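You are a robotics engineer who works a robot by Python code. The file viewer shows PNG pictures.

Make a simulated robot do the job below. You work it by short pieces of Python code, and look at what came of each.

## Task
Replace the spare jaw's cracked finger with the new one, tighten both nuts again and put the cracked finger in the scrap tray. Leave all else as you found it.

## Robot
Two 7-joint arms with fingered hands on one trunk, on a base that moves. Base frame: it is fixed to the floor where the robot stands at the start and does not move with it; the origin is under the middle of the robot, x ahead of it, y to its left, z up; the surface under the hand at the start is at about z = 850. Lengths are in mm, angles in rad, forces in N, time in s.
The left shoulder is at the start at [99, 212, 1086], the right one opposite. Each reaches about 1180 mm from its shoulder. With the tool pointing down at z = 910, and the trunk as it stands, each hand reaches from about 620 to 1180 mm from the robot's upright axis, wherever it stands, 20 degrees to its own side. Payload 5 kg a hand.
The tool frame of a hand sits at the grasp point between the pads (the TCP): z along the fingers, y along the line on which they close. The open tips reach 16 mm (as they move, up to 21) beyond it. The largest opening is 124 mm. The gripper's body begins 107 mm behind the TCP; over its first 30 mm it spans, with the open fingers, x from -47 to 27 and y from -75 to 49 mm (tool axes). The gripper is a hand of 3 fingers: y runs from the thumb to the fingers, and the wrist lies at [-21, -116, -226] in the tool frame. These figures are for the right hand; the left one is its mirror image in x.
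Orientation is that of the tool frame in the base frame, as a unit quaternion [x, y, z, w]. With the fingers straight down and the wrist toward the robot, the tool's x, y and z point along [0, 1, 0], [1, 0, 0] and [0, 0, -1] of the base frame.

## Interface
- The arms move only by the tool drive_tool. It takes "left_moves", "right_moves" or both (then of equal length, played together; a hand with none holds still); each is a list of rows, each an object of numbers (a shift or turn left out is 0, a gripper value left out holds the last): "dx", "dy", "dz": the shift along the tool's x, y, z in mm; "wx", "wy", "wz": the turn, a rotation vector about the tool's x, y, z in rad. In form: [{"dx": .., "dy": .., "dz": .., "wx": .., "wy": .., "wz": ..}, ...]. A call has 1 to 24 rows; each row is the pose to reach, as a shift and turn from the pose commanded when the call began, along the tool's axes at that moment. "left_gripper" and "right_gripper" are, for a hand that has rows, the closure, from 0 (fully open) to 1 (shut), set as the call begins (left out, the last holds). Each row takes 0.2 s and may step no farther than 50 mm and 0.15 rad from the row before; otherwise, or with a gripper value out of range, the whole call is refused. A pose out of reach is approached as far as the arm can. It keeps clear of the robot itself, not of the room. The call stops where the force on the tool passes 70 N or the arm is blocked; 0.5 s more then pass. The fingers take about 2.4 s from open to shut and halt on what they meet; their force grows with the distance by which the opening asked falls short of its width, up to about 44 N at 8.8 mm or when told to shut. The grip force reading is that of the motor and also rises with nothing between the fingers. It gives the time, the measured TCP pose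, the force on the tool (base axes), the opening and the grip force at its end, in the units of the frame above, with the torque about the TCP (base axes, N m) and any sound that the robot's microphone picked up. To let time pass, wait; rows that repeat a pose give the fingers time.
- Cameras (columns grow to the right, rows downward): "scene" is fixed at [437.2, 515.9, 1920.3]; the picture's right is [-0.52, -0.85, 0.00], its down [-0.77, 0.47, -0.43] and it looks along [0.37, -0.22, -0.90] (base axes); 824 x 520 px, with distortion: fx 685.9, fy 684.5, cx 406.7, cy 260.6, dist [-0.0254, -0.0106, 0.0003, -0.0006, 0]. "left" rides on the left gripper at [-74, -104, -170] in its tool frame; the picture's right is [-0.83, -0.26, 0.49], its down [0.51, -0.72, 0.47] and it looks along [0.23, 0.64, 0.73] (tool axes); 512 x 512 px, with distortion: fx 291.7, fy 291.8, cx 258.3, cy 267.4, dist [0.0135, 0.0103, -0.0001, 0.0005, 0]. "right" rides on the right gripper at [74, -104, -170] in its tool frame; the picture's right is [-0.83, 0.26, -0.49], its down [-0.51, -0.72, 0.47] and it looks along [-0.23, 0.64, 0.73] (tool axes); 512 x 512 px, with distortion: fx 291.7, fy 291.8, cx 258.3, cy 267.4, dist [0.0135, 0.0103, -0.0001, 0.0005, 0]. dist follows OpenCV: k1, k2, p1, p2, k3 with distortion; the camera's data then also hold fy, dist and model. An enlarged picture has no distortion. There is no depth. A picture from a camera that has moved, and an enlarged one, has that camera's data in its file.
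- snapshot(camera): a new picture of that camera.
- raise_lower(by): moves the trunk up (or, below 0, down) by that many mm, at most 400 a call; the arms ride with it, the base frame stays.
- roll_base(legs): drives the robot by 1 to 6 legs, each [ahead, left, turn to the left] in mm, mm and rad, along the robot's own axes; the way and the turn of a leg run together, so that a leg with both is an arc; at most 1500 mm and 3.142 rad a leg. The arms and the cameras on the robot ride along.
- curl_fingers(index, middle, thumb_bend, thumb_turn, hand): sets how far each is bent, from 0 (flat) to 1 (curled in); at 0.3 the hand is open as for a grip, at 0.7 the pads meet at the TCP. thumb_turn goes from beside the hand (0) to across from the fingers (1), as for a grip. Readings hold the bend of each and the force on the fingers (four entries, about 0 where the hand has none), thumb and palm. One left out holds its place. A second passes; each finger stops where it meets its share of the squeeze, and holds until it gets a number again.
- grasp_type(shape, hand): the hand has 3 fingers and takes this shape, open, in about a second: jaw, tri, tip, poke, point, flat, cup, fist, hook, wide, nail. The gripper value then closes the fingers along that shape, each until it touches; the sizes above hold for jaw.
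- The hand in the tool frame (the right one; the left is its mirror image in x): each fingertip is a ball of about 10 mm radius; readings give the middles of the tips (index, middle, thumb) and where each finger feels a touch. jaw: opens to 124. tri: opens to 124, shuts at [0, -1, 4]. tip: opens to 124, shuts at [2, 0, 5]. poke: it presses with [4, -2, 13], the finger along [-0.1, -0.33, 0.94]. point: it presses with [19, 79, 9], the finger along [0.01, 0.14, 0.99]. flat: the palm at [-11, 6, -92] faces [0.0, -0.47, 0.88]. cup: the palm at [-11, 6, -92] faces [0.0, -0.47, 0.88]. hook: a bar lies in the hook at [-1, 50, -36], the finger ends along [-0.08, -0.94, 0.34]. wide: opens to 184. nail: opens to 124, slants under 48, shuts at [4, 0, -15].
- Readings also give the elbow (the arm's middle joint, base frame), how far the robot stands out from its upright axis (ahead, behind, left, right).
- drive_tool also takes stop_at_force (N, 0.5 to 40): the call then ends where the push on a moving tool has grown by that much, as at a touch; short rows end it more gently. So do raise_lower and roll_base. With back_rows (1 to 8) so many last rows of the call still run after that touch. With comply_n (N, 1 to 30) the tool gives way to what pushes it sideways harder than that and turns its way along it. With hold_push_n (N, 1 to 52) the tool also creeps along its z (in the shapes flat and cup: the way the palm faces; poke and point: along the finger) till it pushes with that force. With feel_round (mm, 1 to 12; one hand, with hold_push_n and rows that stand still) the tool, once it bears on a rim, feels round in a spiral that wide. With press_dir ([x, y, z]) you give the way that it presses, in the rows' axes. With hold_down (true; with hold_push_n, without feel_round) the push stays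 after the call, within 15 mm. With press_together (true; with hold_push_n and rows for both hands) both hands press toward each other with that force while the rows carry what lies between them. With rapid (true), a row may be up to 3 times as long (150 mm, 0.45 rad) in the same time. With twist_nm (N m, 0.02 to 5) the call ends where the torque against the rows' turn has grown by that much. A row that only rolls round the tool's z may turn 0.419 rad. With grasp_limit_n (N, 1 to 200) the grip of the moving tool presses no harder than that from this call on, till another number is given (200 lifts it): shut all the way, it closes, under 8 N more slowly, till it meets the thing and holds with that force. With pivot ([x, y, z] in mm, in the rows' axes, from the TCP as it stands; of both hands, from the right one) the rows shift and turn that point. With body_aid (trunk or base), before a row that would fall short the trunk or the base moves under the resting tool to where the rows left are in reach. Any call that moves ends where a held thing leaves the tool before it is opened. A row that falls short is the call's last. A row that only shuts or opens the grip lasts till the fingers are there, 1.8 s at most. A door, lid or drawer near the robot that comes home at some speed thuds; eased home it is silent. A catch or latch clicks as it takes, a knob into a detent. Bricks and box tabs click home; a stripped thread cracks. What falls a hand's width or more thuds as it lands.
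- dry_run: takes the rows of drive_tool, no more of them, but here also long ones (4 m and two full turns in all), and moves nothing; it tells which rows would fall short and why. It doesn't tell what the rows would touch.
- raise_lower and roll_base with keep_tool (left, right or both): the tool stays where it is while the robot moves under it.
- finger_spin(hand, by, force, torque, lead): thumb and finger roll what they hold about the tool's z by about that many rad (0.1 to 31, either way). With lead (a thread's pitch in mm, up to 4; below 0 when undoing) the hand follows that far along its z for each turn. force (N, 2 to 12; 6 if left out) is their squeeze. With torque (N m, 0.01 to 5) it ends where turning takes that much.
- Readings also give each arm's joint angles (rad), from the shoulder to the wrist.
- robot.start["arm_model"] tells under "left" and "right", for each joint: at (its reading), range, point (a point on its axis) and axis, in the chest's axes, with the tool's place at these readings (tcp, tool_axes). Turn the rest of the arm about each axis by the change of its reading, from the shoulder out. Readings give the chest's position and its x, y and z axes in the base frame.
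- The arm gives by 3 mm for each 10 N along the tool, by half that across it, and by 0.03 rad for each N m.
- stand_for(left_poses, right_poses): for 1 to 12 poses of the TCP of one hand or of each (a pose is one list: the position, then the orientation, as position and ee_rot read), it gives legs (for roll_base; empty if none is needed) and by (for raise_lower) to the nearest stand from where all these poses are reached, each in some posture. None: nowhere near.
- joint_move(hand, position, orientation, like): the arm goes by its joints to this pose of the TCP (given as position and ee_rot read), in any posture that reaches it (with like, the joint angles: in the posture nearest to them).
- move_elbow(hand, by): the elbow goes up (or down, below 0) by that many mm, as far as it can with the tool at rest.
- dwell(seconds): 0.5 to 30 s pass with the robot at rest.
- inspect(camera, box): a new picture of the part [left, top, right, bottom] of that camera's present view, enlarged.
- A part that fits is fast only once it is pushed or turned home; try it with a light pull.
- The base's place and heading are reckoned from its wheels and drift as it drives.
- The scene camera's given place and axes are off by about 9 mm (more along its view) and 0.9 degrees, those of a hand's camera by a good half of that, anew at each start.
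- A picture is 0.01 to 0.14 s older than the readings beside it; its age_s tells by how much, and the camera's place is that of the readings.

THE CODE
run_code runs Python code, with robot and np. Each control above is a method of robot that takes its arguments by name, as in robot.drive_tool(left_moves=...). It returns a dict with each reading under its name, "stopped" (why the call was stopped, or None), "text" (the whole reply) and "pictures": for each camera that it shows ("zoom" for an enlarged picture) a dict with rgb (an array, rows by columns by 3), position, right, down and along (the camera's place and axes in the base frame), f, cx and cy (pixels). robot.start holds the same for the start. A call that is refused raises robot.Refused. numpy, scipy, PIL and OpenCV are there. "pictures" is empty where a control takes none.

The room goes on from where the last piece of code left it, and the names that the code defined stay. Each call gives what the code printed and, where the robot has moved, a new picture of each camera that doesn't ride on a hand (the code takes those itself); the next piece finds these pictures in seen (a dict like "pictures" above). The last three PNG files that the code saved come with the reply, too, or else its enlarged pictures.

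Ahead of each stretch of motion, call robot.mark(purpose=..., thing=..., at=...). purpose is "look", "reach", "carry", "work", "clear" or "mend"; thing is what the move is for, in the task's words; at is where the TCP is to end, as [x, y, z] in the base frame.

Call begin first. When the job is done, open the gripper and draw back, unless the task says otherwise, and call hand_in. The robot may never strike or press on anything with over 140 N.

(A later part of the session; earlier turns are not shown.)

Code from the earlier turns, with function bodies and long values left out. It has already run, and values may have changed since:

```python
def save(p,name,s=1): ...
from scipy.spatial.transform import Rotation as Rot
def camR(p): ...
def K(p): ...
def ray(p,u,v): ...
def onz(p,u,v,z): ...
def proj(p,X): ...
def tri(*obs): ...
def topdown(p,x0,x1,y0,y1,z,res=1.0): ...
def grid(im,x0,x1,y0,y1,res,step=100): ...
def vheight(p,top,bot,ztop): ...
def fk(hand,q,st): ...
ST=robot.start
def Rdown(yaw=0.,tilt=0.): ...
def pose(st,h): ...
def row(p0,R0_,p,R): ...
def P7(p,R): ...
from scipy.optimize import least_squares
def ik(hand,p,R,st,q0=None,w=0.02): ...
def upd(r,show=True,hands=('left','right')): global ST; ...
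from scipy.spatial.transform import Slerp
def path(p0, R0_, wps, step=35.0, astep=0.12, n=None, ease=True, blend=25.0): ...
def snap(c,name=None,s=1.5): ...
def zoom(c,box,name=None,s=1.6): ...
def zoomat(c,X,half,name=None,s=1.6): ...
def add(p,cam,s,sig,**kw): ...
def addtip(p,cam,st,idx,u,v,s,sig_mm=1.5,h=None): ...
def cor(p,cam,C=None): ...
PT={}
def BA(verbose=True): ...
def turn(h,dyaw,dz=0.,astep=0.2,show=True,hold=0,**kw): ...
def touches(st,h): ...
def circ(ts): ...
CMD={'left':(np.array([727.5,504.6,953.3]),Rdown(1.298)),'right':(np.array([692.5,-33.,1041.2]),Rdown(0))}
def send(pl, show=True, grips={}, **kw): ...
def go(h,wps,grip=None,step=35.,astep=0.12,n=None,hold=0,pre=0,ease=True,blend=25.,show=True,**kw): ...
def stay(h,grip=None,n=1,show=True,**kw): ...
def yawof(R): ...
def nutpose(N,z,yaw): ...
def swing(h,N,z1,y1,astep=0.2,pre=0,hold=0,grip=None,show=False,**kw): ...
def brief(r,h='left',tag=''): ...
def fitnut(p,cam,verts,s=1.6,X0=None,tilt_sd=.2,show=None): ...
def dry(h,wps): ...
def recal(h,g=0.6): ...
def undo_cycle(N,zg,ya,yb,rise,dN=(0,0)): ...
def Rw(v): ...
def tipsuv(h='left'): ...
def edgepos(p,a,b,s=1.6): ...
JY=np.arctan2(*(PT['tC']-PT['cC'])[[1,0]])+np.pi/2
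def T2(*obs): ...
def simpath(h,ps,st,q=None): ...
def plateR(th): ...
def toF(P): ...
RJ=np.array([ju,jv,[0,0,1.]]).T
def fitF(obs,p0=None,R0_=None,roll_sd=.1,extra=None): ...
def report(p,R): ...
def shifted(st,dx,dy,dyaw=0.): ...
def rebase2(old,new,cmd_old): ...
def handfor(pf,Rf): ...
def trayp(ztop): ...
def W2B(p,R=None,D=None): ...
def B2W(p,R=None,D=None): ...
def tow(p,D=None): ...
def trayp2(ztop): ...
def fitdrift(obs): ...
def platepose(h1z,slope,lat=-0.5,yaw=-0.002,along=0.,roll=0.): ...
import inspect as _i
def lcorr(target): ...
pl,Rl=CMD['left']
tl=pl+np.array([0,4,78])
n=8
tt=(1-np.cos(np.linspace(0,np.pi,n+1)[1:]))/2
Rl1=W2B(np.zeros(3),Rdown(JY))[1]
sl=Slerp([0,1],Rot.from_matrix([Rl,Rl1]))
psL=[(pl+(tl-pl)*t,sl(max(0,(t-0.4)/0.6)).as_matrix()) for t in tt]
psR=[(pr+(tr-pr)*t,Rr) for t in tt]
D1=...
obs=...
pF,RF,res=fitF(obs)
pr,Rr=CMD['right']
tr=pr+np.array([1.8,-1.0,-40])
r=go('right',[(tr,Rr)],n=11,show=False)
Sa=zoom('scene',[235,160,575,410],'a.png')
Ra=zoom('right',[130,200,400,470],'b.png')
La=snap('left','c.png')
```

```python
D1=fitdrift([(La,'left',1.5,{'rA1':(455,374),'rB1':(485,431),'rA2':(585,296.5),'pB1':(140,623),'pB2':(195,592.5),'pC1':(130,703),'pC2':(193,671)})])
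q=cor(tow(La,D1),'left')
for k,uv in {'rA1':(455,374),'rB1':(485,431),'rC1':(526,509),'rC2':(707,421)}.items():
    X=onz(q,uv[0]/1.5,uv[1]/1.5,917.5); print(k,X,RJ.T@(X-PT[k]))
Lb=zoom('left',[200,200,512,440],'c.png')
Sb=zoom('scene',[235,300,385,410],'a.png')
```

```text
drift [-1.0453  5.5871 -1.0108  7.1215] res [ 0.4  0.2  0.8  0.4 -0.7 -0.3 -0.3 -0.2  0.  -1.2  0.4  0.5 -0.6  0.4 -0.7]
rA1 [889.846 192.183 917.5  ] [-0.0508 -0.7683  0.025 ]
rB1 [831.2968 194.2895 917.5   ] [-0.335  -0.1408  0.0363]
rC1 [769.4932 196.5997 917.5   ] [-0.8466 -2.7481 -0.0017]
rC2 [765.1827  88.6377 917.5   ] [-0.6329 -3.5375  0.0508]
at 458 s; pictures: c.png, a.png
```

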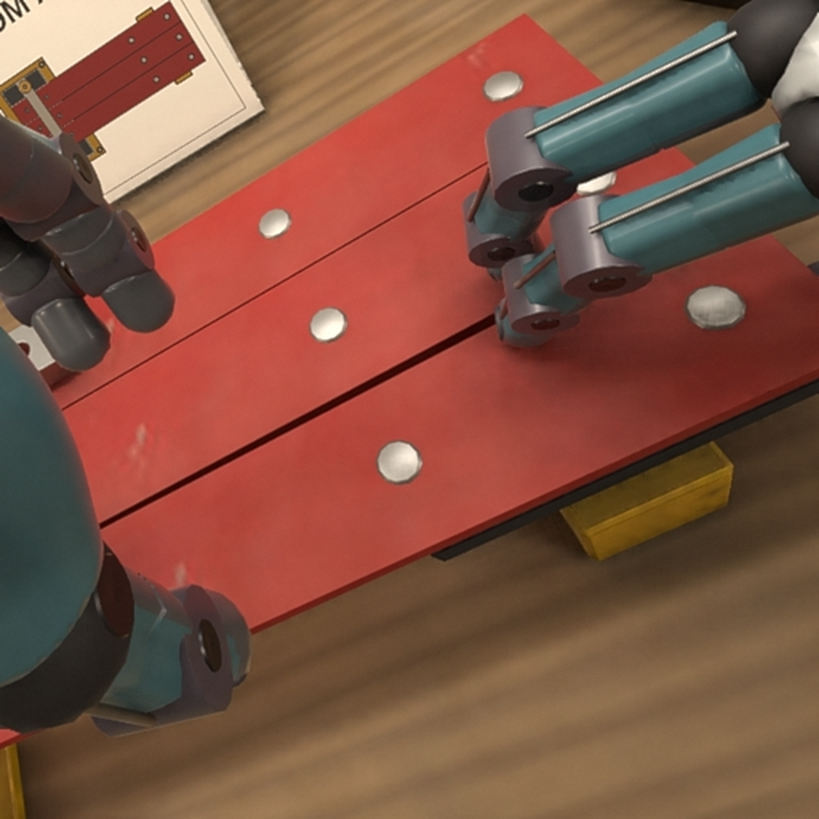

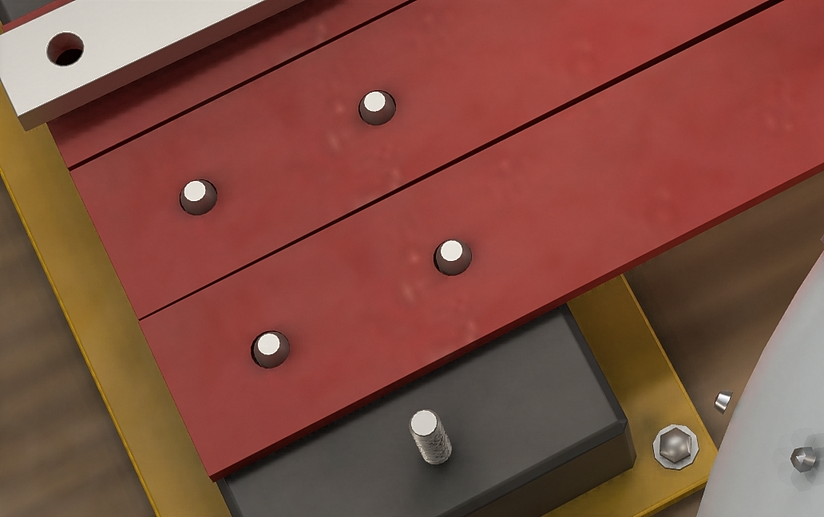

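```python
pr,Rr=CMD['right']
ds=[(0,0,4),(0.3,0,8.5),(1.5,0,11.5),(3,0,12),(4.3,0,11.5),(4.8,0,9),(4.8,-0.5,4),(4.6,-2,0)]
robot.mark(purpose='work',thing='new finger',at=[float(v) for v in pr+np.array(ds[-1])])
r=send({'right':[(pr+np.array(d),Rr) for d in ds]},show=False)
brief(r,'right')
print(ST.get('right_touch'),ST['right_finger forces'])
Lb=zoom('left',[200,200,512,440],'c.png')
Sb=zoom('scene',[235,300,385,410],'a.png')
```

```text
t 460.6 stop None p [783.7 102.8 905.6] yaw 1.17 F [-1.4, -3.9, -5.0] T [0.1, -0.04, 0.01] w 66.4 g 0.0 ctr None j6 -0.052 []
[None, None, [1.9, -38.9, -14.5]] [0.0, 0.0, 0.0, 0.1, 5.5, 0.0]
at 461 s; pictures: scene, c.png, a.png
```

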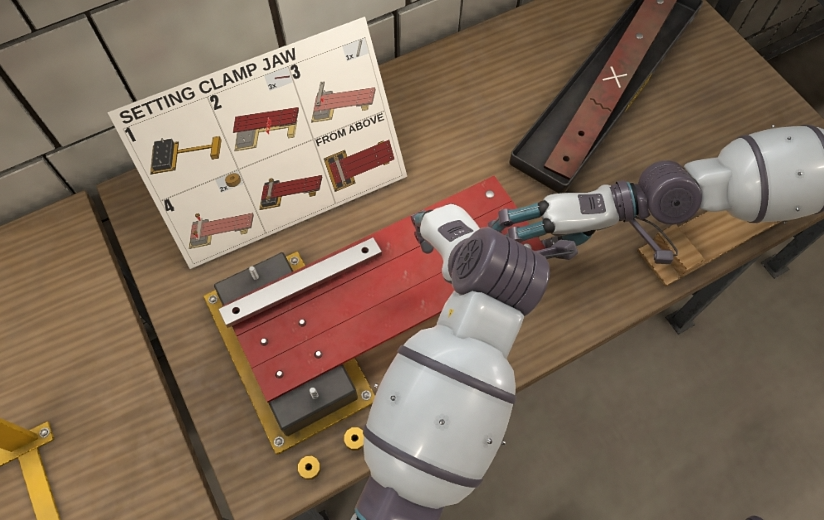

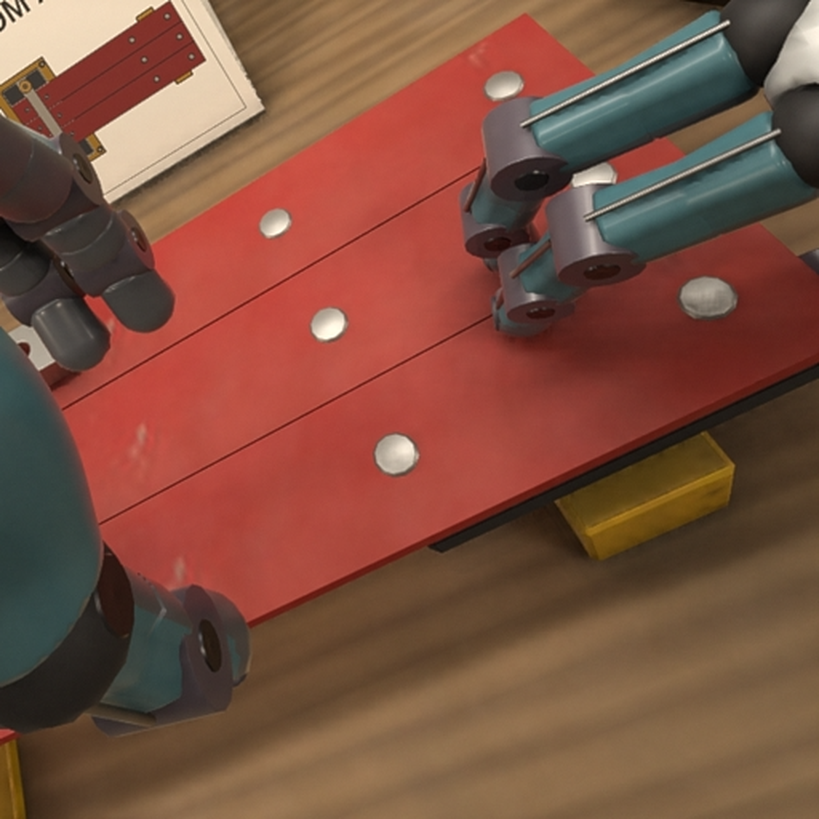

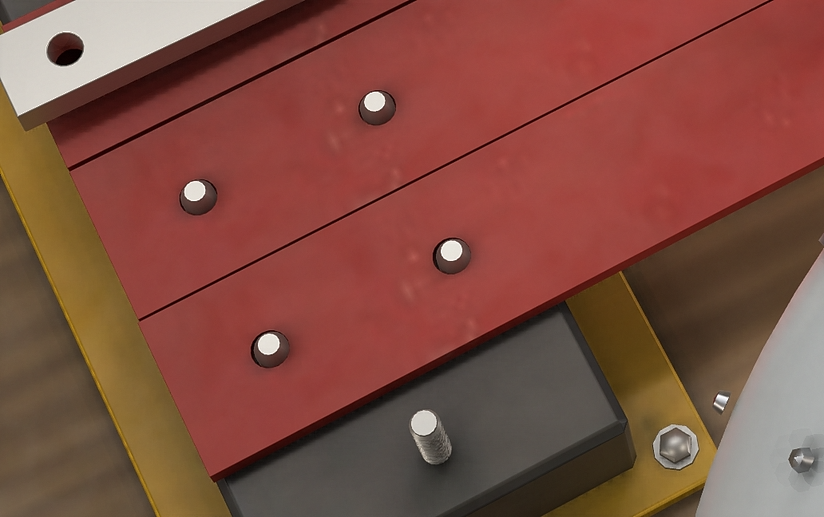

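```python
DRIFT=D1
BH1=np.array([894.7,323,931.8]); BH2=np.array([901,546,941.9])
BC=(BH1+BH2)/2; d=BH2-BH1
byaw0=-np.arctan2(d[0],d[1]); bsl=d[2]/np.linalg.norm(d)
RB=Rdown(byaw0)@Rw([0,bsl,0]); print(BC,byaw0,bsl,RB[:,0])
pL,RL=W2B(np.array([BC[0],BC[1],975.0]),RB)
pr,Rr=CMD['right']
wR=[(pr+np.array([-2,-45,-2]),Rr),(pr+np.array([-25,-110,45]),Rr),(np.array([700,-130,1030.]),Rr)]
print(dry('right',wR)); print(dry('left',[(pL,RL)]))
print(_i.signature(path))
```

```text
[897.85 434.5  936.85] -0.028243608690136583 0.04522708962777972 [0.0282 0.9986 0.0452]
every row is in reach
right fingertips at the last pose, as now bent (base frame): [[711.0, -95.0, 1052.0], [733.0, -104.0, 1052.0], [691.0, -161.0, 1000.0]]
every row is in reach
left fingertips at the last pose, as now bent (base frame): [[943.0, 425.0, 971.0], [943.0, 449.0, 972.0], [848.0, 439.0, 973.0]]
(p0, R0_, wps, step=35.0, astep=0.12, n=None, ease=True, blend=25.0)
at 461 s; pictures: scene
```

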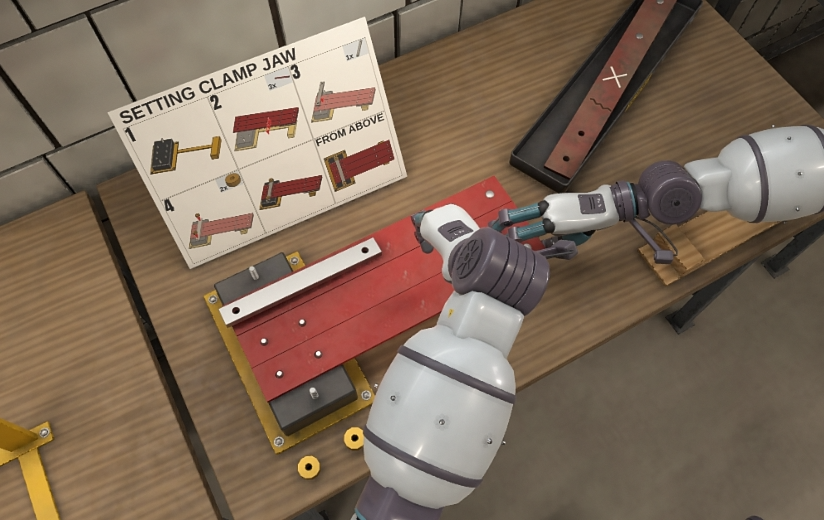

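```python
n=13
psR=path(pr,Rr,wR,n=n)
pl,Rl=CMD['left']
psL=path(pl,Rl,[(pL+np.array([-15,-20,25]),RL),(pL,RL)],n=n)
print([np.round(p[0],0).tolist() for p in psR])
robot.mark(purpose='reach',thing='clamp bar',at=[float(v) for v in pL])
r=send({'left':psL,'right':psR},grips={'left':0.55},show=False)
brief(r,'right'); brief(r,'left'); print(ST['right_elbow'],ST['left_elbow'],ST['left_fingertips'])
La=snap('left','c.png')
Lb=zoom('left',[130,190,400,460],'b.png')
Sb=zoom('scene',[400,150,580,290],'a.png')
```

```text
[[781.0, 92.0, 904.0], [779.0, 68.0, 905.0], [775.0, 47.0, 913.0], [768.0, 27.0, 927.0], [761.0, 8.0, 940.0], [753.0, -11.0, 954.0], [745.0, -31.0, 966.0], [736.0, -50.0, 979.0], [727.0, -70.0, 991.0], [718.0, -89.0, 1004.0], [710.0, -109.0, 1016.0], [703.0, -123.0, 1026.0], [700.0, -130.0, 1030.0]]
 t 464.4 stop None p [ 703.4 -132.  1027.4] yaw 1.18 F [-0.2, -0.1, 0.3] T [0.0, 0.0, 0.01] w 67.9 g 0.0 ctr None j6 -0.471 []
 t 464.4 stop None p [894.8 439.  975.3] yaw -0.02 F [0.3, 0.7, -0.4] T [0.02, 0.01, -0.01] w 55.9 g 0.0 ctr None j6 -1.251 []
[295.6, -644.1, 1098.8] [378.4, 602.7, 1091.5] [[-12.7, 36.5, 5.0], [11.7, 37.3, 5.3], [0.1, -39.0, 2.6]]
at 464 s; pictures: scene, c.png, b.png, a.png
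```

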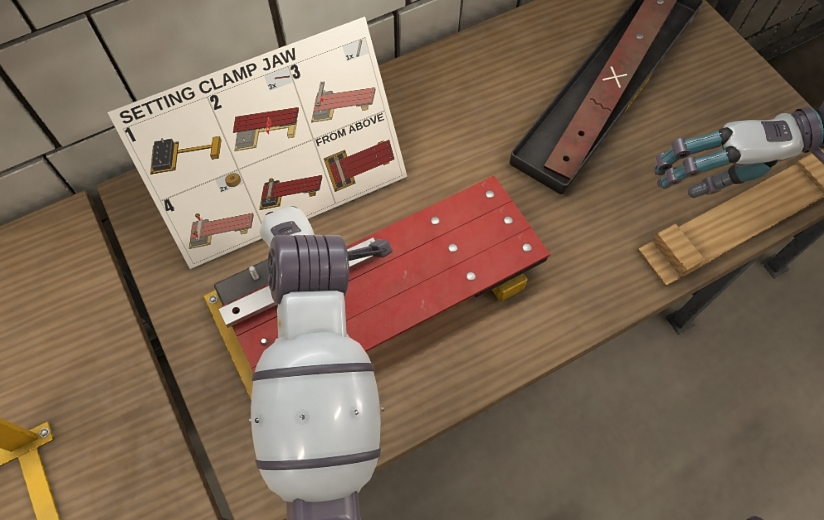

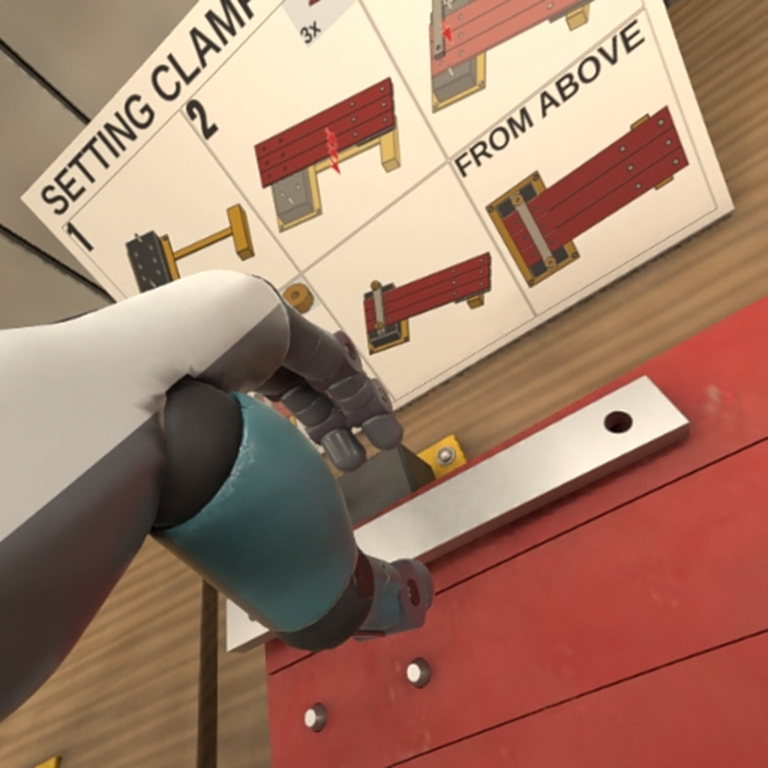

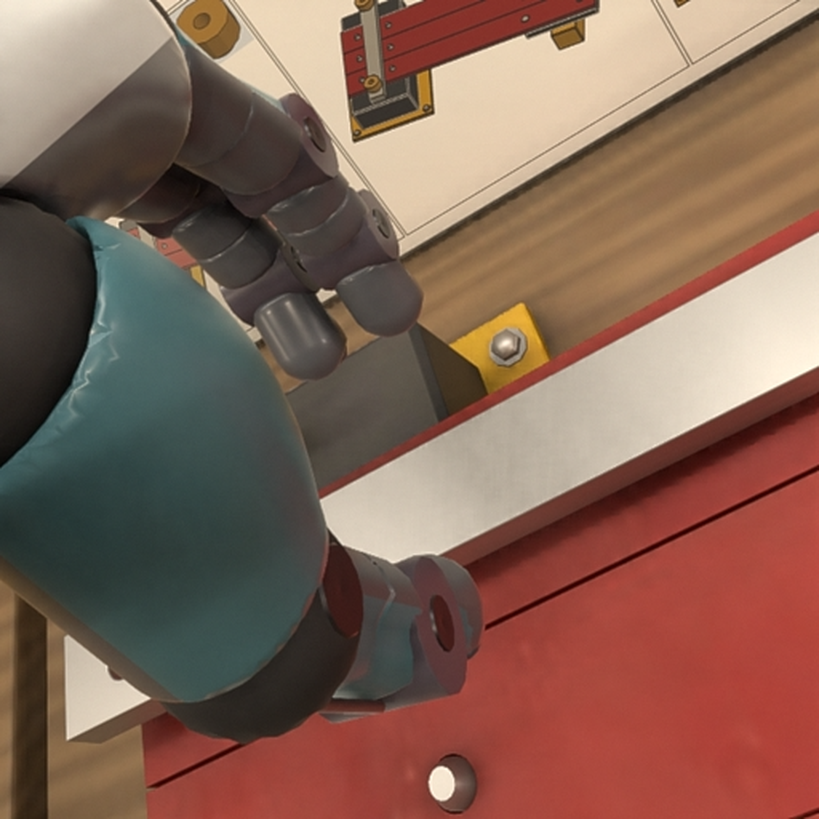

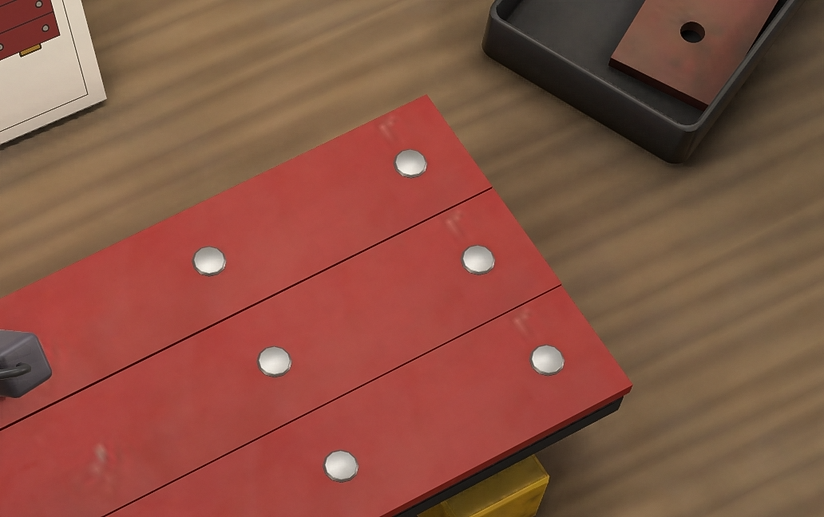

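```python
D2=fitdrift([(La,'left',1.5,{'pB1':(314,717.5),'pB2':(415.5,673)}),(Lb,'left',1.6,{'pB2':(441.5,783),'boltFR':(507,345)})])
qa=cor(tow(La,D2),'left'); qb=cor(tow(Lb,D2),'left')
hm=onz(qa,618.5/1.5,422/1.5,931.8); c1=onz(qa,645/1.5,376/1.5,930.8); c2=onz(qa,690/1.5,424/1.5,930.8); c3=onz(qb,66/1.6,740/1.6,942.9)
print(hm,c1,c2,c3, np.linalg.norm(c3-c2),np.linalg.norm(c1-c2))
u=(c3-c2)/np.linalg.norm(c3-c2); print(u)
ctr=(c2+c3)/2+(c1-c2)/2; print('ctr',ctr, hm+u*111.65)
print('robot frame',W2B(ctr,RB,D2)[0], W2B(hm+u*111.65,RB,D2)[0], 'now',pose(ST,'left')[0],CMD['left'][0])
```

```text
drift [-0.2078  3.3331 -0.3733 14.5127] res [-0.9  0.3 -0.3 -0.5  1.  -0.1  0.3  0.3 -0.2]
[893.6623 323.1535 931.8   ] [907.4743 300.5289 930.8   ] [877.2844 301.5916 930.8   ] [888.0526 569.7357 942.9   ] 268.6329006026917 30.208545886228162
[0.0401 0.9982 0.045 ]
ctr [897.7634 435.1323 936.85  ] [898.1378 434.6003 936.829 ]
robot frame [895.5811 440.3052 936.85  ] [895.9632 439.7788 936.829 ] now [894.8 439.  975.3] [895.8436 440.9942 975.    ]
at 464 s; pictures: none, as the robot has not moved
```

```python
RBr=Rdown(-0.025)@Rw([0,0.045,0])
pg=np.array([896.2,441.2,934.0])
robot.mark(purpose='reach',thing='clamp bar',at=[float(v) for v in pg])
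r=go('left',[(pg+np.array([0,0,8]),RBr)],grip=0.62,n=4,show=False)
r=go('left',[(pg,RBr)],n=3,ease=False,show=False,stop_at_force=5)
brief(r); print(ST['left_fingertips'])
r=stay('left',1.0,n=1,show=False,grasp_limit_n=26)
brief(r); print(ST['left_fingertips'],ST.get('left_touch'),ST['left_finger forces'])
La=snap('left','c.png')
Lb=zoom('left',[130,190,400,460],'b.png')
```

```text
t 466.7 stop None p [896.6 438.4 936.3] yaw -0.02 F [0.2, -0.4, -0.1] T [-0.02, 0.02, -0.02] w 47.0 g 0.0 ctr None j6 -1.196 []
[[-11.5, 32.5, 4.7], [11.9, 32.7, 4.7], [0.2, -33.6, 3.9]]
 t 468.4 stop None p [896.3 438.5 935.9] yaw -0.03 F [-0.4, 1.3, 0.4] T [0.01, 0.02, -0.02] w 24.9 g 26.4 ctr (array([899.2959, 438.0145]), array([-0.4049,  3.0079])) j6 -1.196 []
[[-13.1, 22.5, 5.0], [12.2, 22.3, 5.3], [0.5, -23.3, 3.1]] [[-13.0, 14.9, 5.1], [11.9, 15.2, 4.4], [0.3, -14.3, 3.3]] [10.8, 11.5, 0.1, 0.1, 22.6, 0.0]
at 468 s; pictures: scene, c.png, b.png
```

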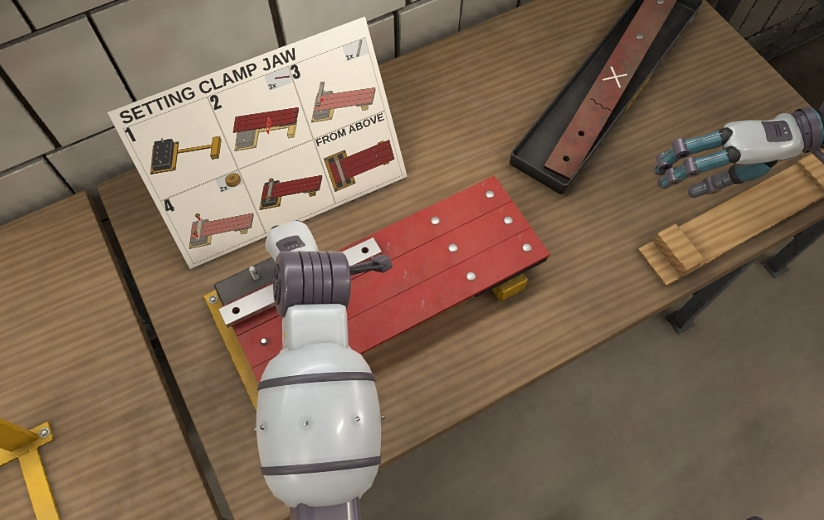

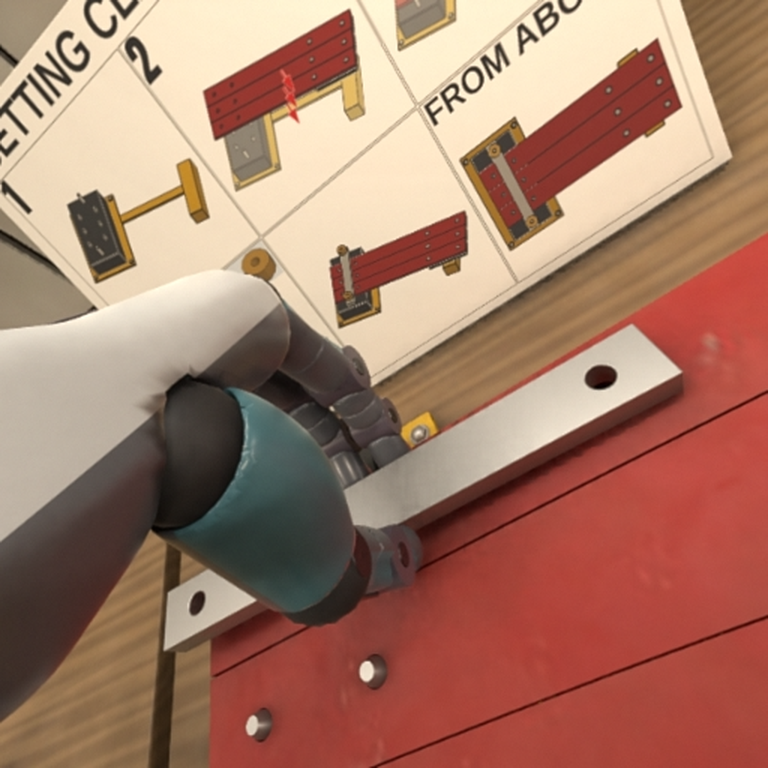

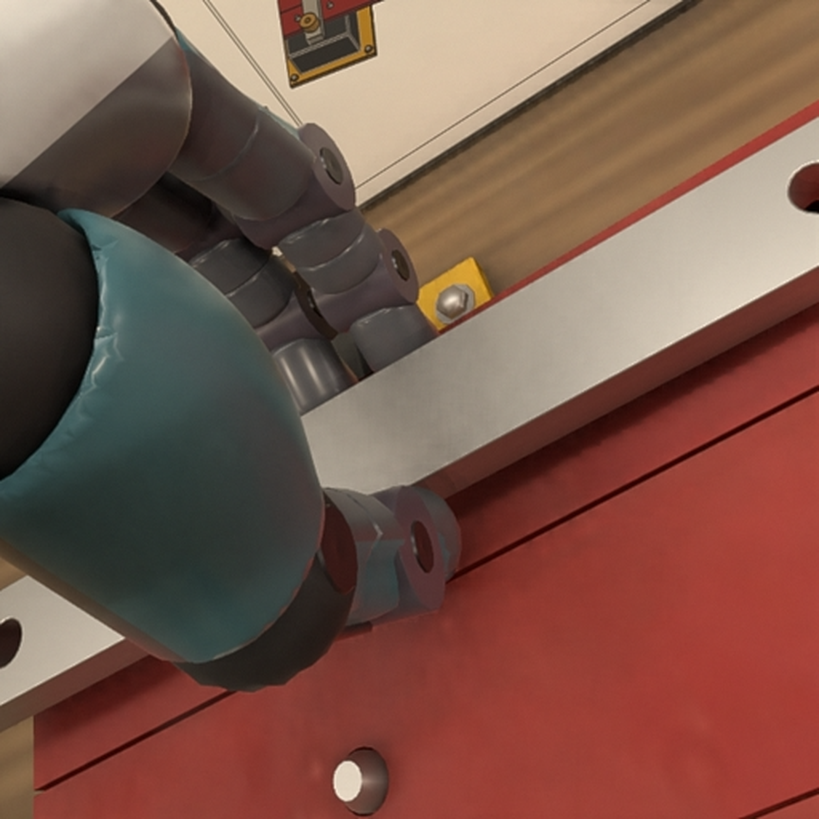

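```python
BM={'hp':np.array([111.65,0,0]),'hm':np.array([-111.65,0,0]),'pf':np.array([134.2,14.8,0]),'pn':np.array([134.2,-14.8,0]),'mf':np.array([-134.2,14.8,0]),'mn':np.array([-134.2,-14.8,0])}
def fitbar(pic,d,s=1.5,ST_=None,extra=None):
    ph,Rh=pose(ST_ or ST,'left'); q=cor(pic,'left')
    def res(x):
        R=Rh@Rw(x[3:]); p=ph+Rh@x[:3]
        X=np.array([p+R@BM[k] for k in d]); uv=np.array(list(d.values()),float)/s
        return np.r_[((proj(q,X)-uv)/0.4).ravel(), x[3]/0.03]
    s_=least_squares(res,np.zeros(6)); x=s_.x
    print('bar in tool: t',x[:3].round(2),'rot',x[3:].round(4),'res',s_.fun.round(1))
    return x
xb=fitbar(La,{'hm':(600,377.5),'hp':(196.5,603.5),'mf':(633,324),'mn':(682,372),'pf':(167,591),'pn':(165,651)})
D3=fitdrift([(La,'left',1.5,{'pB1':(255,725.5),'pB2':(367.5,671)}),(Lb,'left',1.6,{'pB2':(347,780),'boltFR':(455,301)})])
print(ST['left_joint angles'],ST["left joints allow a turn about the tool's z of"])
```

```text
bar in tool: t [ 3.31 -1.   -1.41] rot [-0.0133 -0.0058 -0.0024] res [ 0.8 -0.4  1.  -1.6 -2.  -1.   1.   1.4  0.8  1.7 -1.5 -0.2 -0.4]
drift [-0.8416  5.3058  0.2512 10.1165] res [-0.7 -0.2  0.2 -0.2  0.6 -0.1  0.   0.6  0.2]
[1.993, 1.018, -1.201, 1.489, 1.152, -1.196, 0.426] [1.92, -2.793]
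at 468 s; pictures: none, as the robot has not moved
```

```python
DRIFT=dict(piv=D1['piv'],t=(D1['t']+D3['t'])/2,yaw=0.008)
SN=np.array([729.4,502.85,942.9]); SF=np.array([952.9,495.4,942.9])
SC=(SN+SF)/2; syaw=np.arctan2(*(SF-SN)[[1,0]])
def barhand(ztop,xb):
    pb,Rb_=W2B(np.array([SC[0],SC[1],ztop]),Rdown(np.pi/2+syaw))
    Rh=Rb_@Rw([0,xb[4],xb[5]]).T
    return pb-Rh@xb[:3],Rh
p1,R1=barhand(964.0,xb); print(p1,yawof(R1))
p0,R0_=CMD['left']
n=20
sl=Slerp([0,1],Rot.from_matrix([R0_,R1]))
zz=np.interp(np.arange(1,n+1),[0,1,2,3,4,5,6,14,17,20],[p0[2],p0[2]+3,p0[2]+10,p0[2]+19,p0[2]+27,p0[2]+33,p0[2]+36,p0[2]+36,p1[2]+4,p1[2]])
w=np.array([0,0,0.15,0.4,0.7,0.9,1,1,1,1,1,1,1,1,1,0.9,0.7,0.5,0.3,0.1]); t=np.cumsum(w)/w.sum()
ps=[(np.r_[(p0+(p1-p0)*a)[:2],z],sl(min(a,1)).as_matrix()) for a,z in zip(t,zz)]
print(dry('left',ps))
robot.mark(purpose='carry',thing='clamp bar',at=[float(v) for v in p1])
r=send({'left':ps},show=False)
brief(r); print(ST['left_fingertips'],ST.get('left_touch'),ST['left_finger forces'],ST['left_elbow'])
La=snap('left','c.png')
Sb=zoom('scene',[205,235,355,425],'a.png')
```

```text
[841.9402 506.0458 962.5744] 1.54309995869482
every row is in reach
left fingertips at the last pose, as now bent (base frame): [[855.0, 525.0, 959.0], [830.0, 525.0, 959.0], [841.0, 480.0, 961.0]]
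 t 473.5 stop None p [841.1 505.3 964.4] yaw 1.54 F [0.6, 0.0, -7.6] T [0.02, -0.03, -0.02] w 23.7 g 25.8 ctr (array([842.0688, 507.4843]), array([-0.9073,  2.2106])) j6 -2.012 []
[[-11.3, 21.7, 5.5], [12.6, 20.9, 5.7], [-0.8, -22.9, 3.0]] [[-12.5, 14.7, 4.7], [11.3, 14.1, 4.9], [0.1, -14.8, 3.3]] [10.9, 11.0, 0.0, 0.1, 21.8, 0.2] [420.8, 567.7, 1108.2]
at 474 s; pictures: scene, c.png, a.png
```

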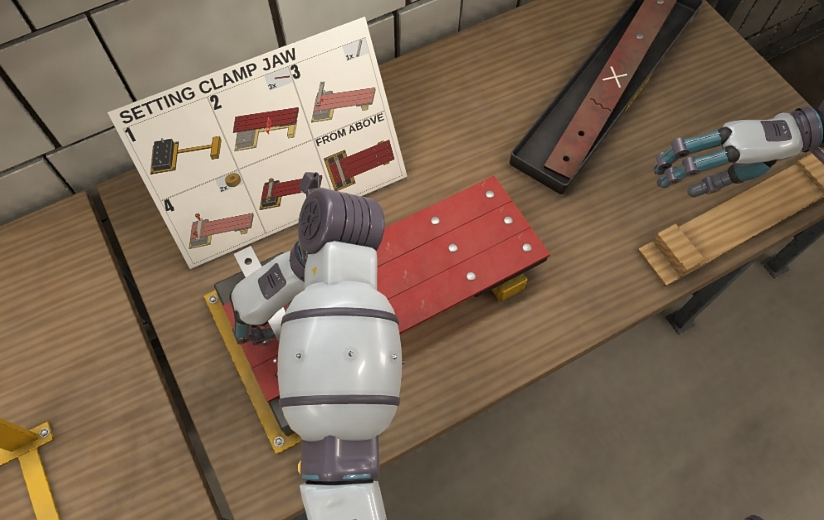

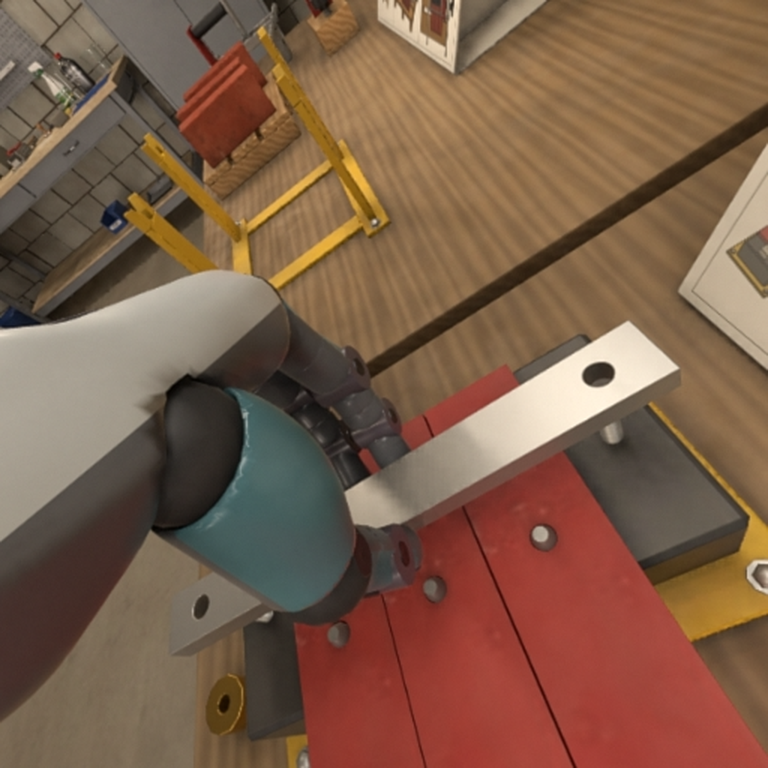

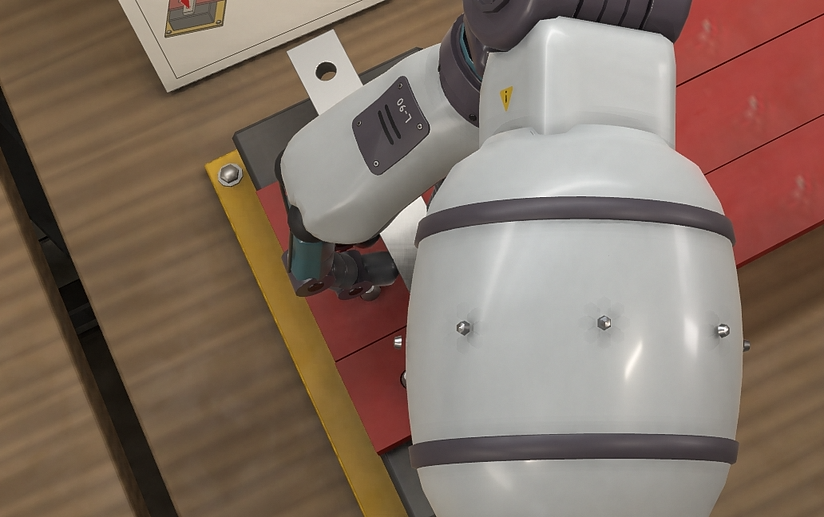

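```python
Lb=zoom('left',[320,200,490,380],'a.png')
Lc=zoom('left',[100,350,260,510],'b.png')
xb=fitbar(La,{'hm':(598.5,374.5),'hp':(200.5,606),'mf':(629,321),'mn':(680,369),'pf':(172,594),'pn':(170,654)})
```

```text
bar in tool: t [ 1.89 -0.95  0.24] rot [-0.0125 -0.0185 -0.0111] res [-0.1  0.6  1.3 -1.3 -0.  -0.8  0.1  0.2 -0.2  1.9 -1.1 -0.6 -0.4]
at 474 s; pictures: a.png, b.png
```

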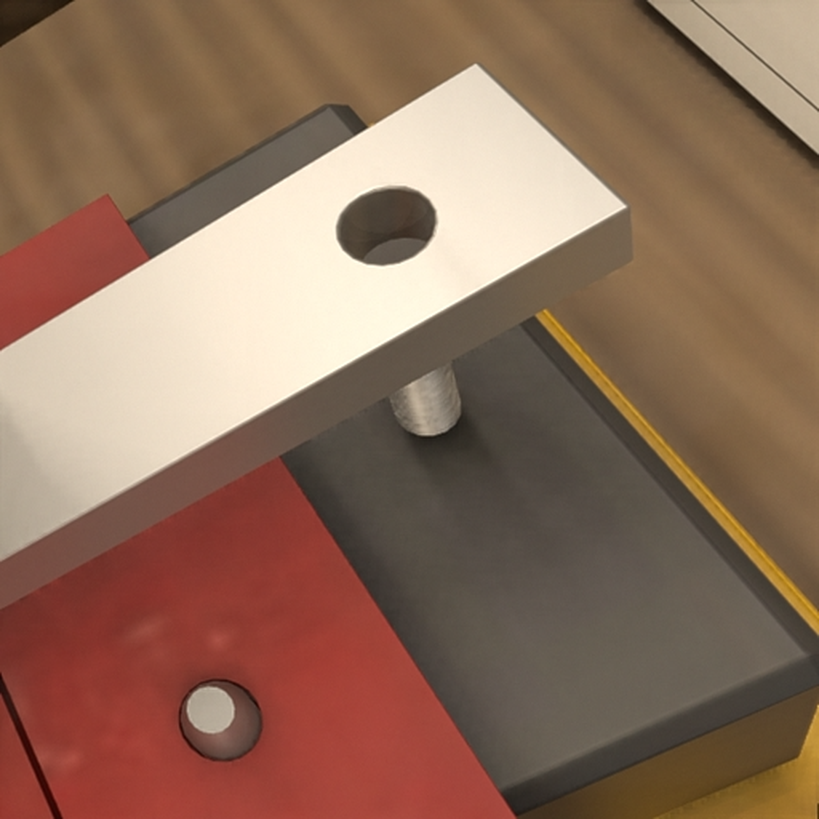

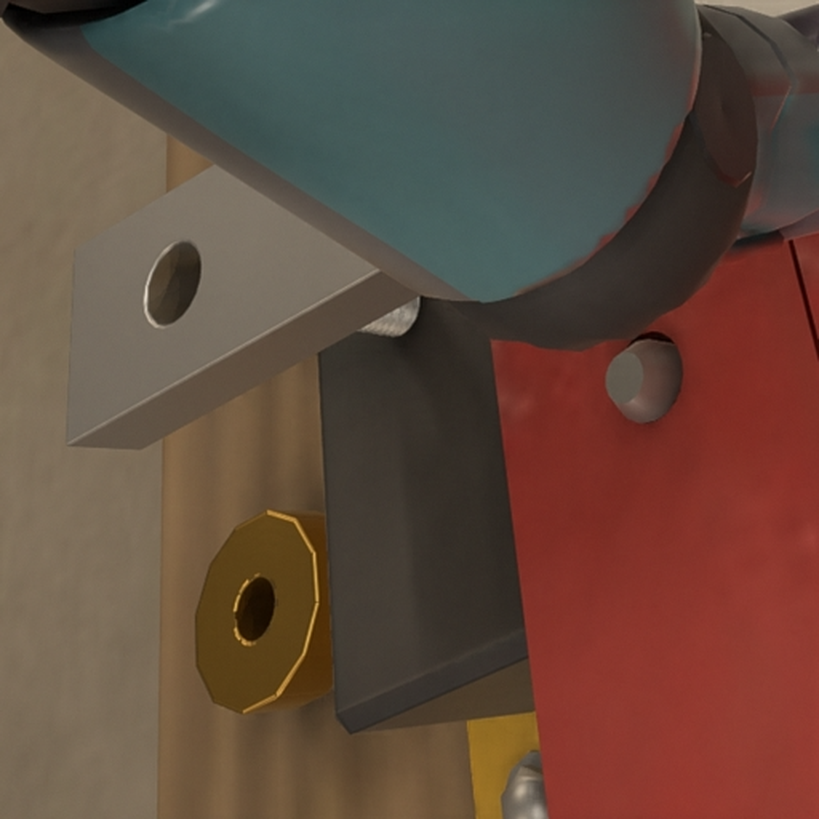

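```python
PT['sbF']=np.r_[SF[:2],910.7]; PT['sbN']=np.r_[SN[:2],910.7]
def jointfit(fixed,bar,scene):
    ph,Rh=pose(ST,'left')
    def cam(pic,x):
        q=dict(cor(tow(pic),'left')); R=Rw(x[3:6])
        q['position']=np.array(q['position'])+x[:3]
        for k in ('right','down','along'): q[k]=R@np.array(q[k])
        return q
    base={id(p):cor(tow(p),'left') for p,_,_ in fixed+bar}
    qs=[(cor(p,'scene'),d) for p,d in scene]
    Rb0=Rdown(np.pi/2+syaw)
    def res(x):
        R=Rw(x[3:6]); out=[]
        def q_(p):
            q=dict(base[id(p)]); q['position']=np.array(q['position'])+x[:3]
            for k in ('right','down','along'): q[k]=R@np.array(q[k])
            return q
        Rb=Rw(x[9:12])@Rb0; pb=np.array([SC[0],SC[1],960])+x[6:9]
        for p,s,d in fixed:
            q=q_(p); X=np.array([PT[k] for k in d]); dist=np.linalg.norm(X-q['position'],axis=1)
            out.append(((proj(q,X)-np.array(list(d.values()))/s)*(dist/q['f'])[:,None]/0.4).ravel())
        for p,s,d in bar:
            q=q_(p); X=np.array([pb+Rb@BM[k] for k in d]); dist=np.linalg.norm(X-q['position'],axis=1)
            out.append(((proj(q,X)-np.array(list(d.values()))/s)*(dist/q['f'])[:,None]/0.4).ravel())
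        for q,d in qs:
            X=np.array([pb+Rb@BM[k] for k in d]); dist=np.linalg.norm(X-q['position'],axis=1)
            out.append(((proj(q,X)-np.array(list(d.values())))*(dist/q['f'])[:,None]/0.5).ravel())
        out.append(np.r_[x[:3]/2.0,x[3:6]/0.005,x[9]/0.03])
        return np.concatenate(out)
    s_=least_squares(res,np.zeros(12),max_nfev=8); x=s_.x
    Rb=Rw(x[9:12])@Rb0; pb=np.array([SC[0],SC[1],960])+x[6:9]
    print('cam',x[:6].round(3),'res',s_.fun.round(1))
    print('bar',pb,'rot',x[9:].round(4))
    print('near hole-stud',pb+Rb@BM['hp']-SN,'far',pb+Rb@BM['hm']-SF)
    return pb,Rb,x
pb,Rb,xj=jointfit([(Lb,1.6,{'pA2':(210,709),'sbF':(430,408)}),(Lc,1.6,{'pC2':(625,377),'sbN':(397,307)}),(La,1.5,{'pB2':(429,585.5),'cAB':(425,414)})],
   [(Lb,1.6,{'hm':(387,225.5),'mf':(477,64),'mn':(628,208)}),(Lc,1.6,{'hp':(172.5,284),'pf':(76,250),'pn':(67,445)})],
   [(Sb,{'hm':(326,71),'mf':(287,51),'mn':(333,29)})])
```

```text
cam [ 0.378 -1.161  0.434  0.005 -0.005  0.004] res [ 0.  -0.  -0.7  0.8 -0.4 -0.3  0.9 -0.3  1.3  1.8 -1.6 -1.2 -0.2  0.1 -0.1 -0.3  0.5 -0.4  0.8 -0.3 -0.3 -0.4 -0.3  0.6  0.5  0.2 -0.5  0.8  0.9 -0.2  0.2
 -0.6  0.2  0.9 -1.   0.7 -0. ]
bar [842.6609 497.3683 964.8378] rot [-0.0008 -0.0203  0.0166]
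near hole-stud [ 1.6496 -3.6175 19.6682] far [ 1.3723  0.1041 24.2074]
at 474 s; pictures: none, as the robot has not moved
```

```python
def barcorr(pb,Rb,ztop,off=(0,0),tilt=0.0):
    pt=np.array([SC[0]+off[0],SC[1]+off[1],ztop]); Rt=Rw([0,tilt,0])@Rdown(np.pi/2+syaw)
    rv=Rot.from_matrix(Rt@Rb.T).as_rotvec(); rv[0]=0
    pc,Rc=CMD['left']
    return pc+(pt-pb),Rw(rv)@Rc
pt,Rt=barcorr(pb,Rb,959.8)
robot.mark(purpose='carry',thing='clamp bar',at=[float(v) for v in pt])
r=go('left',[(pt,Rt)],n=3,show=False,stop_at_force=4)
brief(r); print(CMD['left'][0],ST['left_fingertips'],ST.get('left_touch'))
Lb=zoom('left',[270,200,490,420],'a.png')
Lc=zoom('left',[100,350,260,510],'b.png')
Sb=zoom('scene',[215,235,315,298],'c.png')
```

```text
t 474.6 stop None p [839.7 506.9 959.4] yaw 1.52 F [0.2, -0.3, -8.5] T [-0.02, -0.02, -0.01] w 23.7 g 25.2 ctr (array([840.6361, 509.4669]), array([-0.8172,  2.6072])) j6 -1.974 []
[840.4292 507.8025 957.5366] [[-11.3, 21.7, 5.5], [12.6, 20.9, 5.7], [-0.8, -22.9, 3.0]] [[-13.0, 15.1, 5.2], [12.4, 14.0, 5.1], [0.4, -14.8, 2.6]]
at 475 s; pictures: scene, a.png, b.png, c.png
```

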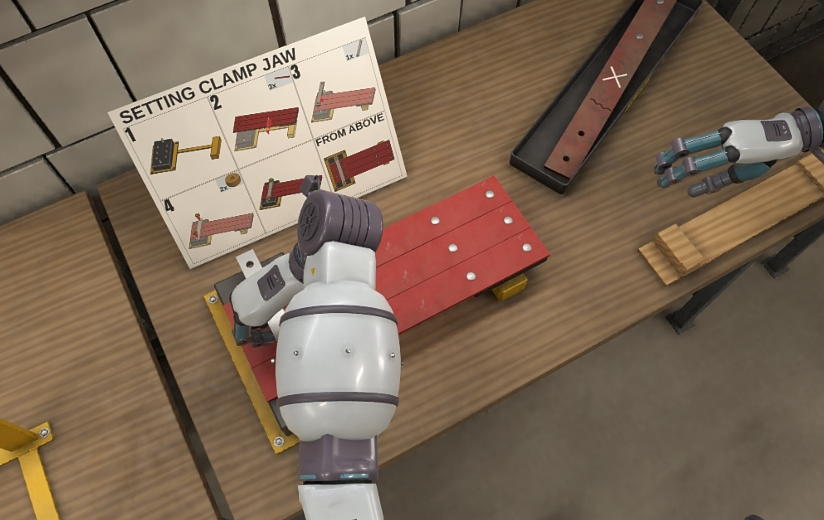

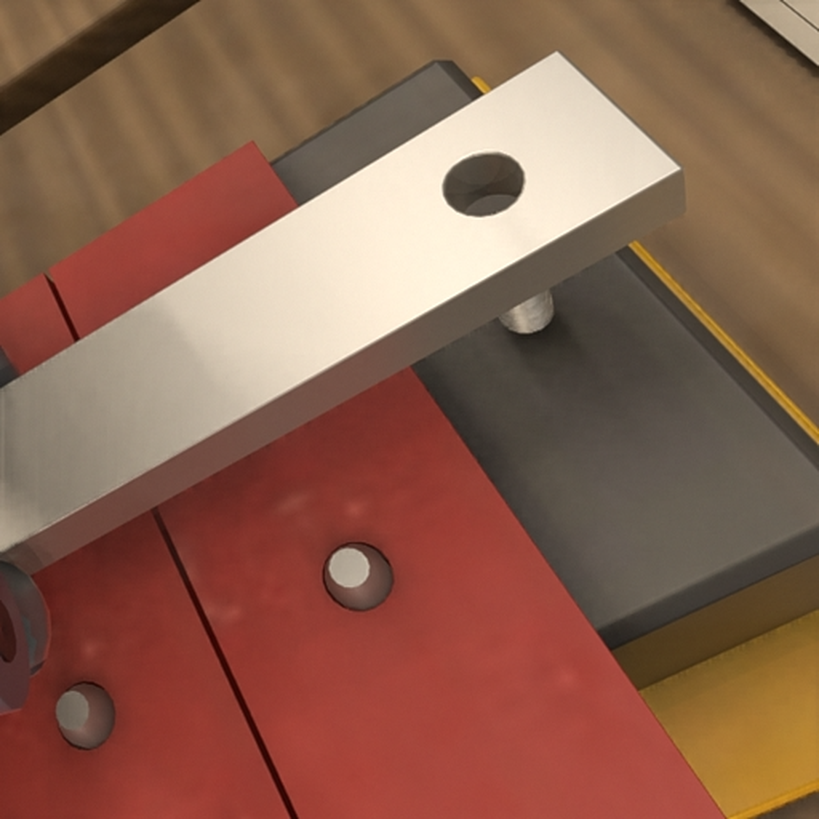

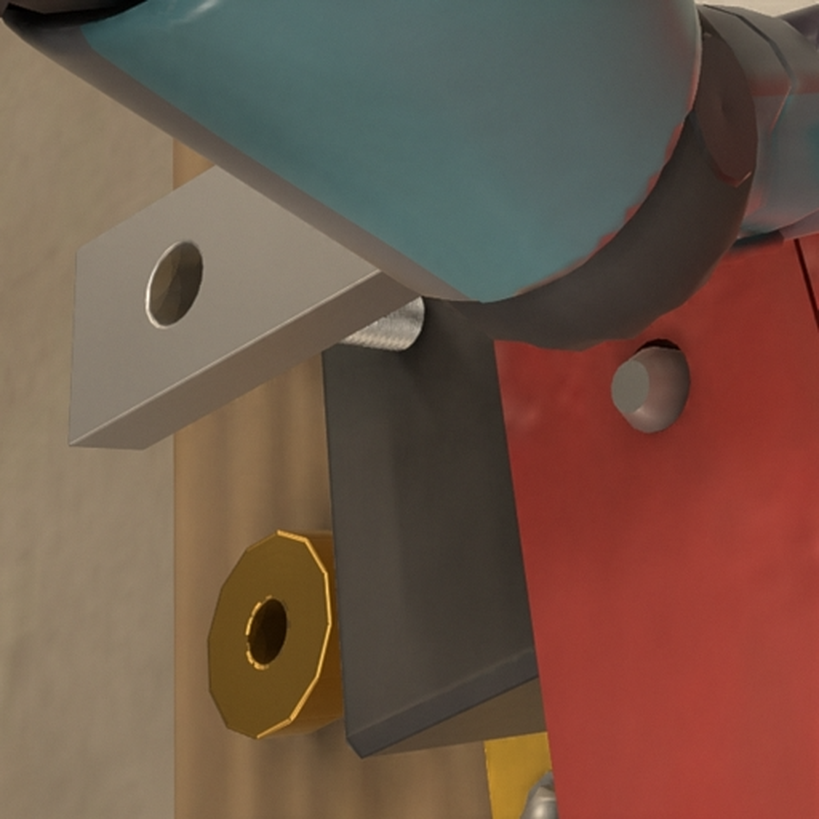

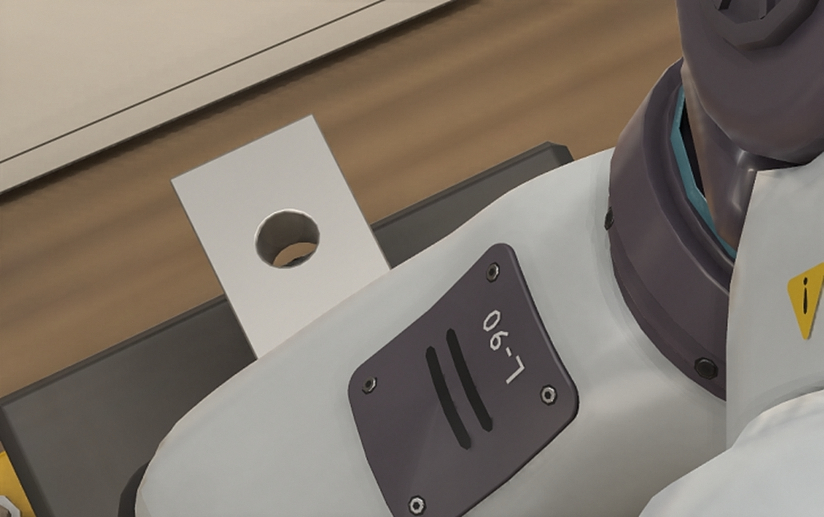

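```python
pb,Rb,xj=jointfit([(Lb,1.6,{'pA2':(348.5,567),'sbF':(527,311),'pB2':(73,711),'cAB':(46,274)}),(Lc,1.6,{'pC2':(630.5,386),'sbN':(402,319)})],
   [(Lb,1.6,{'hm':(483.5,184.5),'mf':(557,52),'mn':(682,169)}),(Lc,1.6,{'hp':(174,284),'pf':(78,250),'pn':(69,445)})],
   [(Sb,{'hm':(287,238.5),'mf':(171,180),'mn':(313,114)})])
print(proj(cor(Sb,'scene'),SF))
```

```text
cam [ 0.869 -0.472 -0.581 -0.    -0.003  0.002] res [ 0.1  0.2 -0.6  0.1 -0.3 -0.2  1.  -1.5 -0.1  0.2  0.3  0.8 -0.2  0.3 -0.  -0.1 -0.1  0.1  0.9 -0.3 -0.3 -0.3 -0.4  0.5  0.3  0.3 -0.4 -0.2 -0.1 -0.5  0.4
 -0.2 -0.3 -0.1 -0.5  0.5 -0.2]
bar [840.8696 499.4007 959.6262] rot [-0.0051 -0.0007 -0.0026]
near hole-stud [-0.1082  0.5634 16.6319] far [-0.4525 -0.0119 16.8205]
[[304.4795 274.6094]]
at 475 s; pictures: none, as the robot has not moved
```

```python
pc,Rc=CMD['left']
Rt=Rw([0,0,0.002])@Rc
dz=[1.5,3.5,6,9,13,17,20,22.5,24.5,26]
robot.mark(purpose='carry',thing='clamp bar',at=[float(v) for v in pc+np.array([0.2,-0.2,-26])])
r=send({'left':[(pc+np.array([0.2,-0.2,-z]),Rt) for z in dz]},show=False,stop_at_force=5)
brief(r); print(CMD['left'][0],ST['left_fingertips'],ST.get('left_touch'))
Lb=zoom('left',[270,200,490,420],'a.png')
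Lc=zoom('left',[100,350,260,510],'b.png')
Sb=zoom('scene',[215,235,315,298],'c.png')
```

```text
t 476.7 stop None p [840.1 505.2 935. ] yaw 1.52 F [0.3, 0.6, -5.6] T [-0.09, 0.01, 0.03] w 23.9 g 25.5 ctr (array([840.3679, 506.4294]), array([-0.2111,  1.2404])) j6 -1.951 []
[840.6292 507.6025 931.5366] [[-11.8, 20.6, 5.2], [12.6, 20.9, 5.7], [-0.4, -22.5, 2.9]] [[-12.3, 14.9, 5.5], [12.1, 14.7, 4.9], [-0.1, -17.0, 3.6]]
at 477 s; pictures: scene, a.png, b.png, c.png
```

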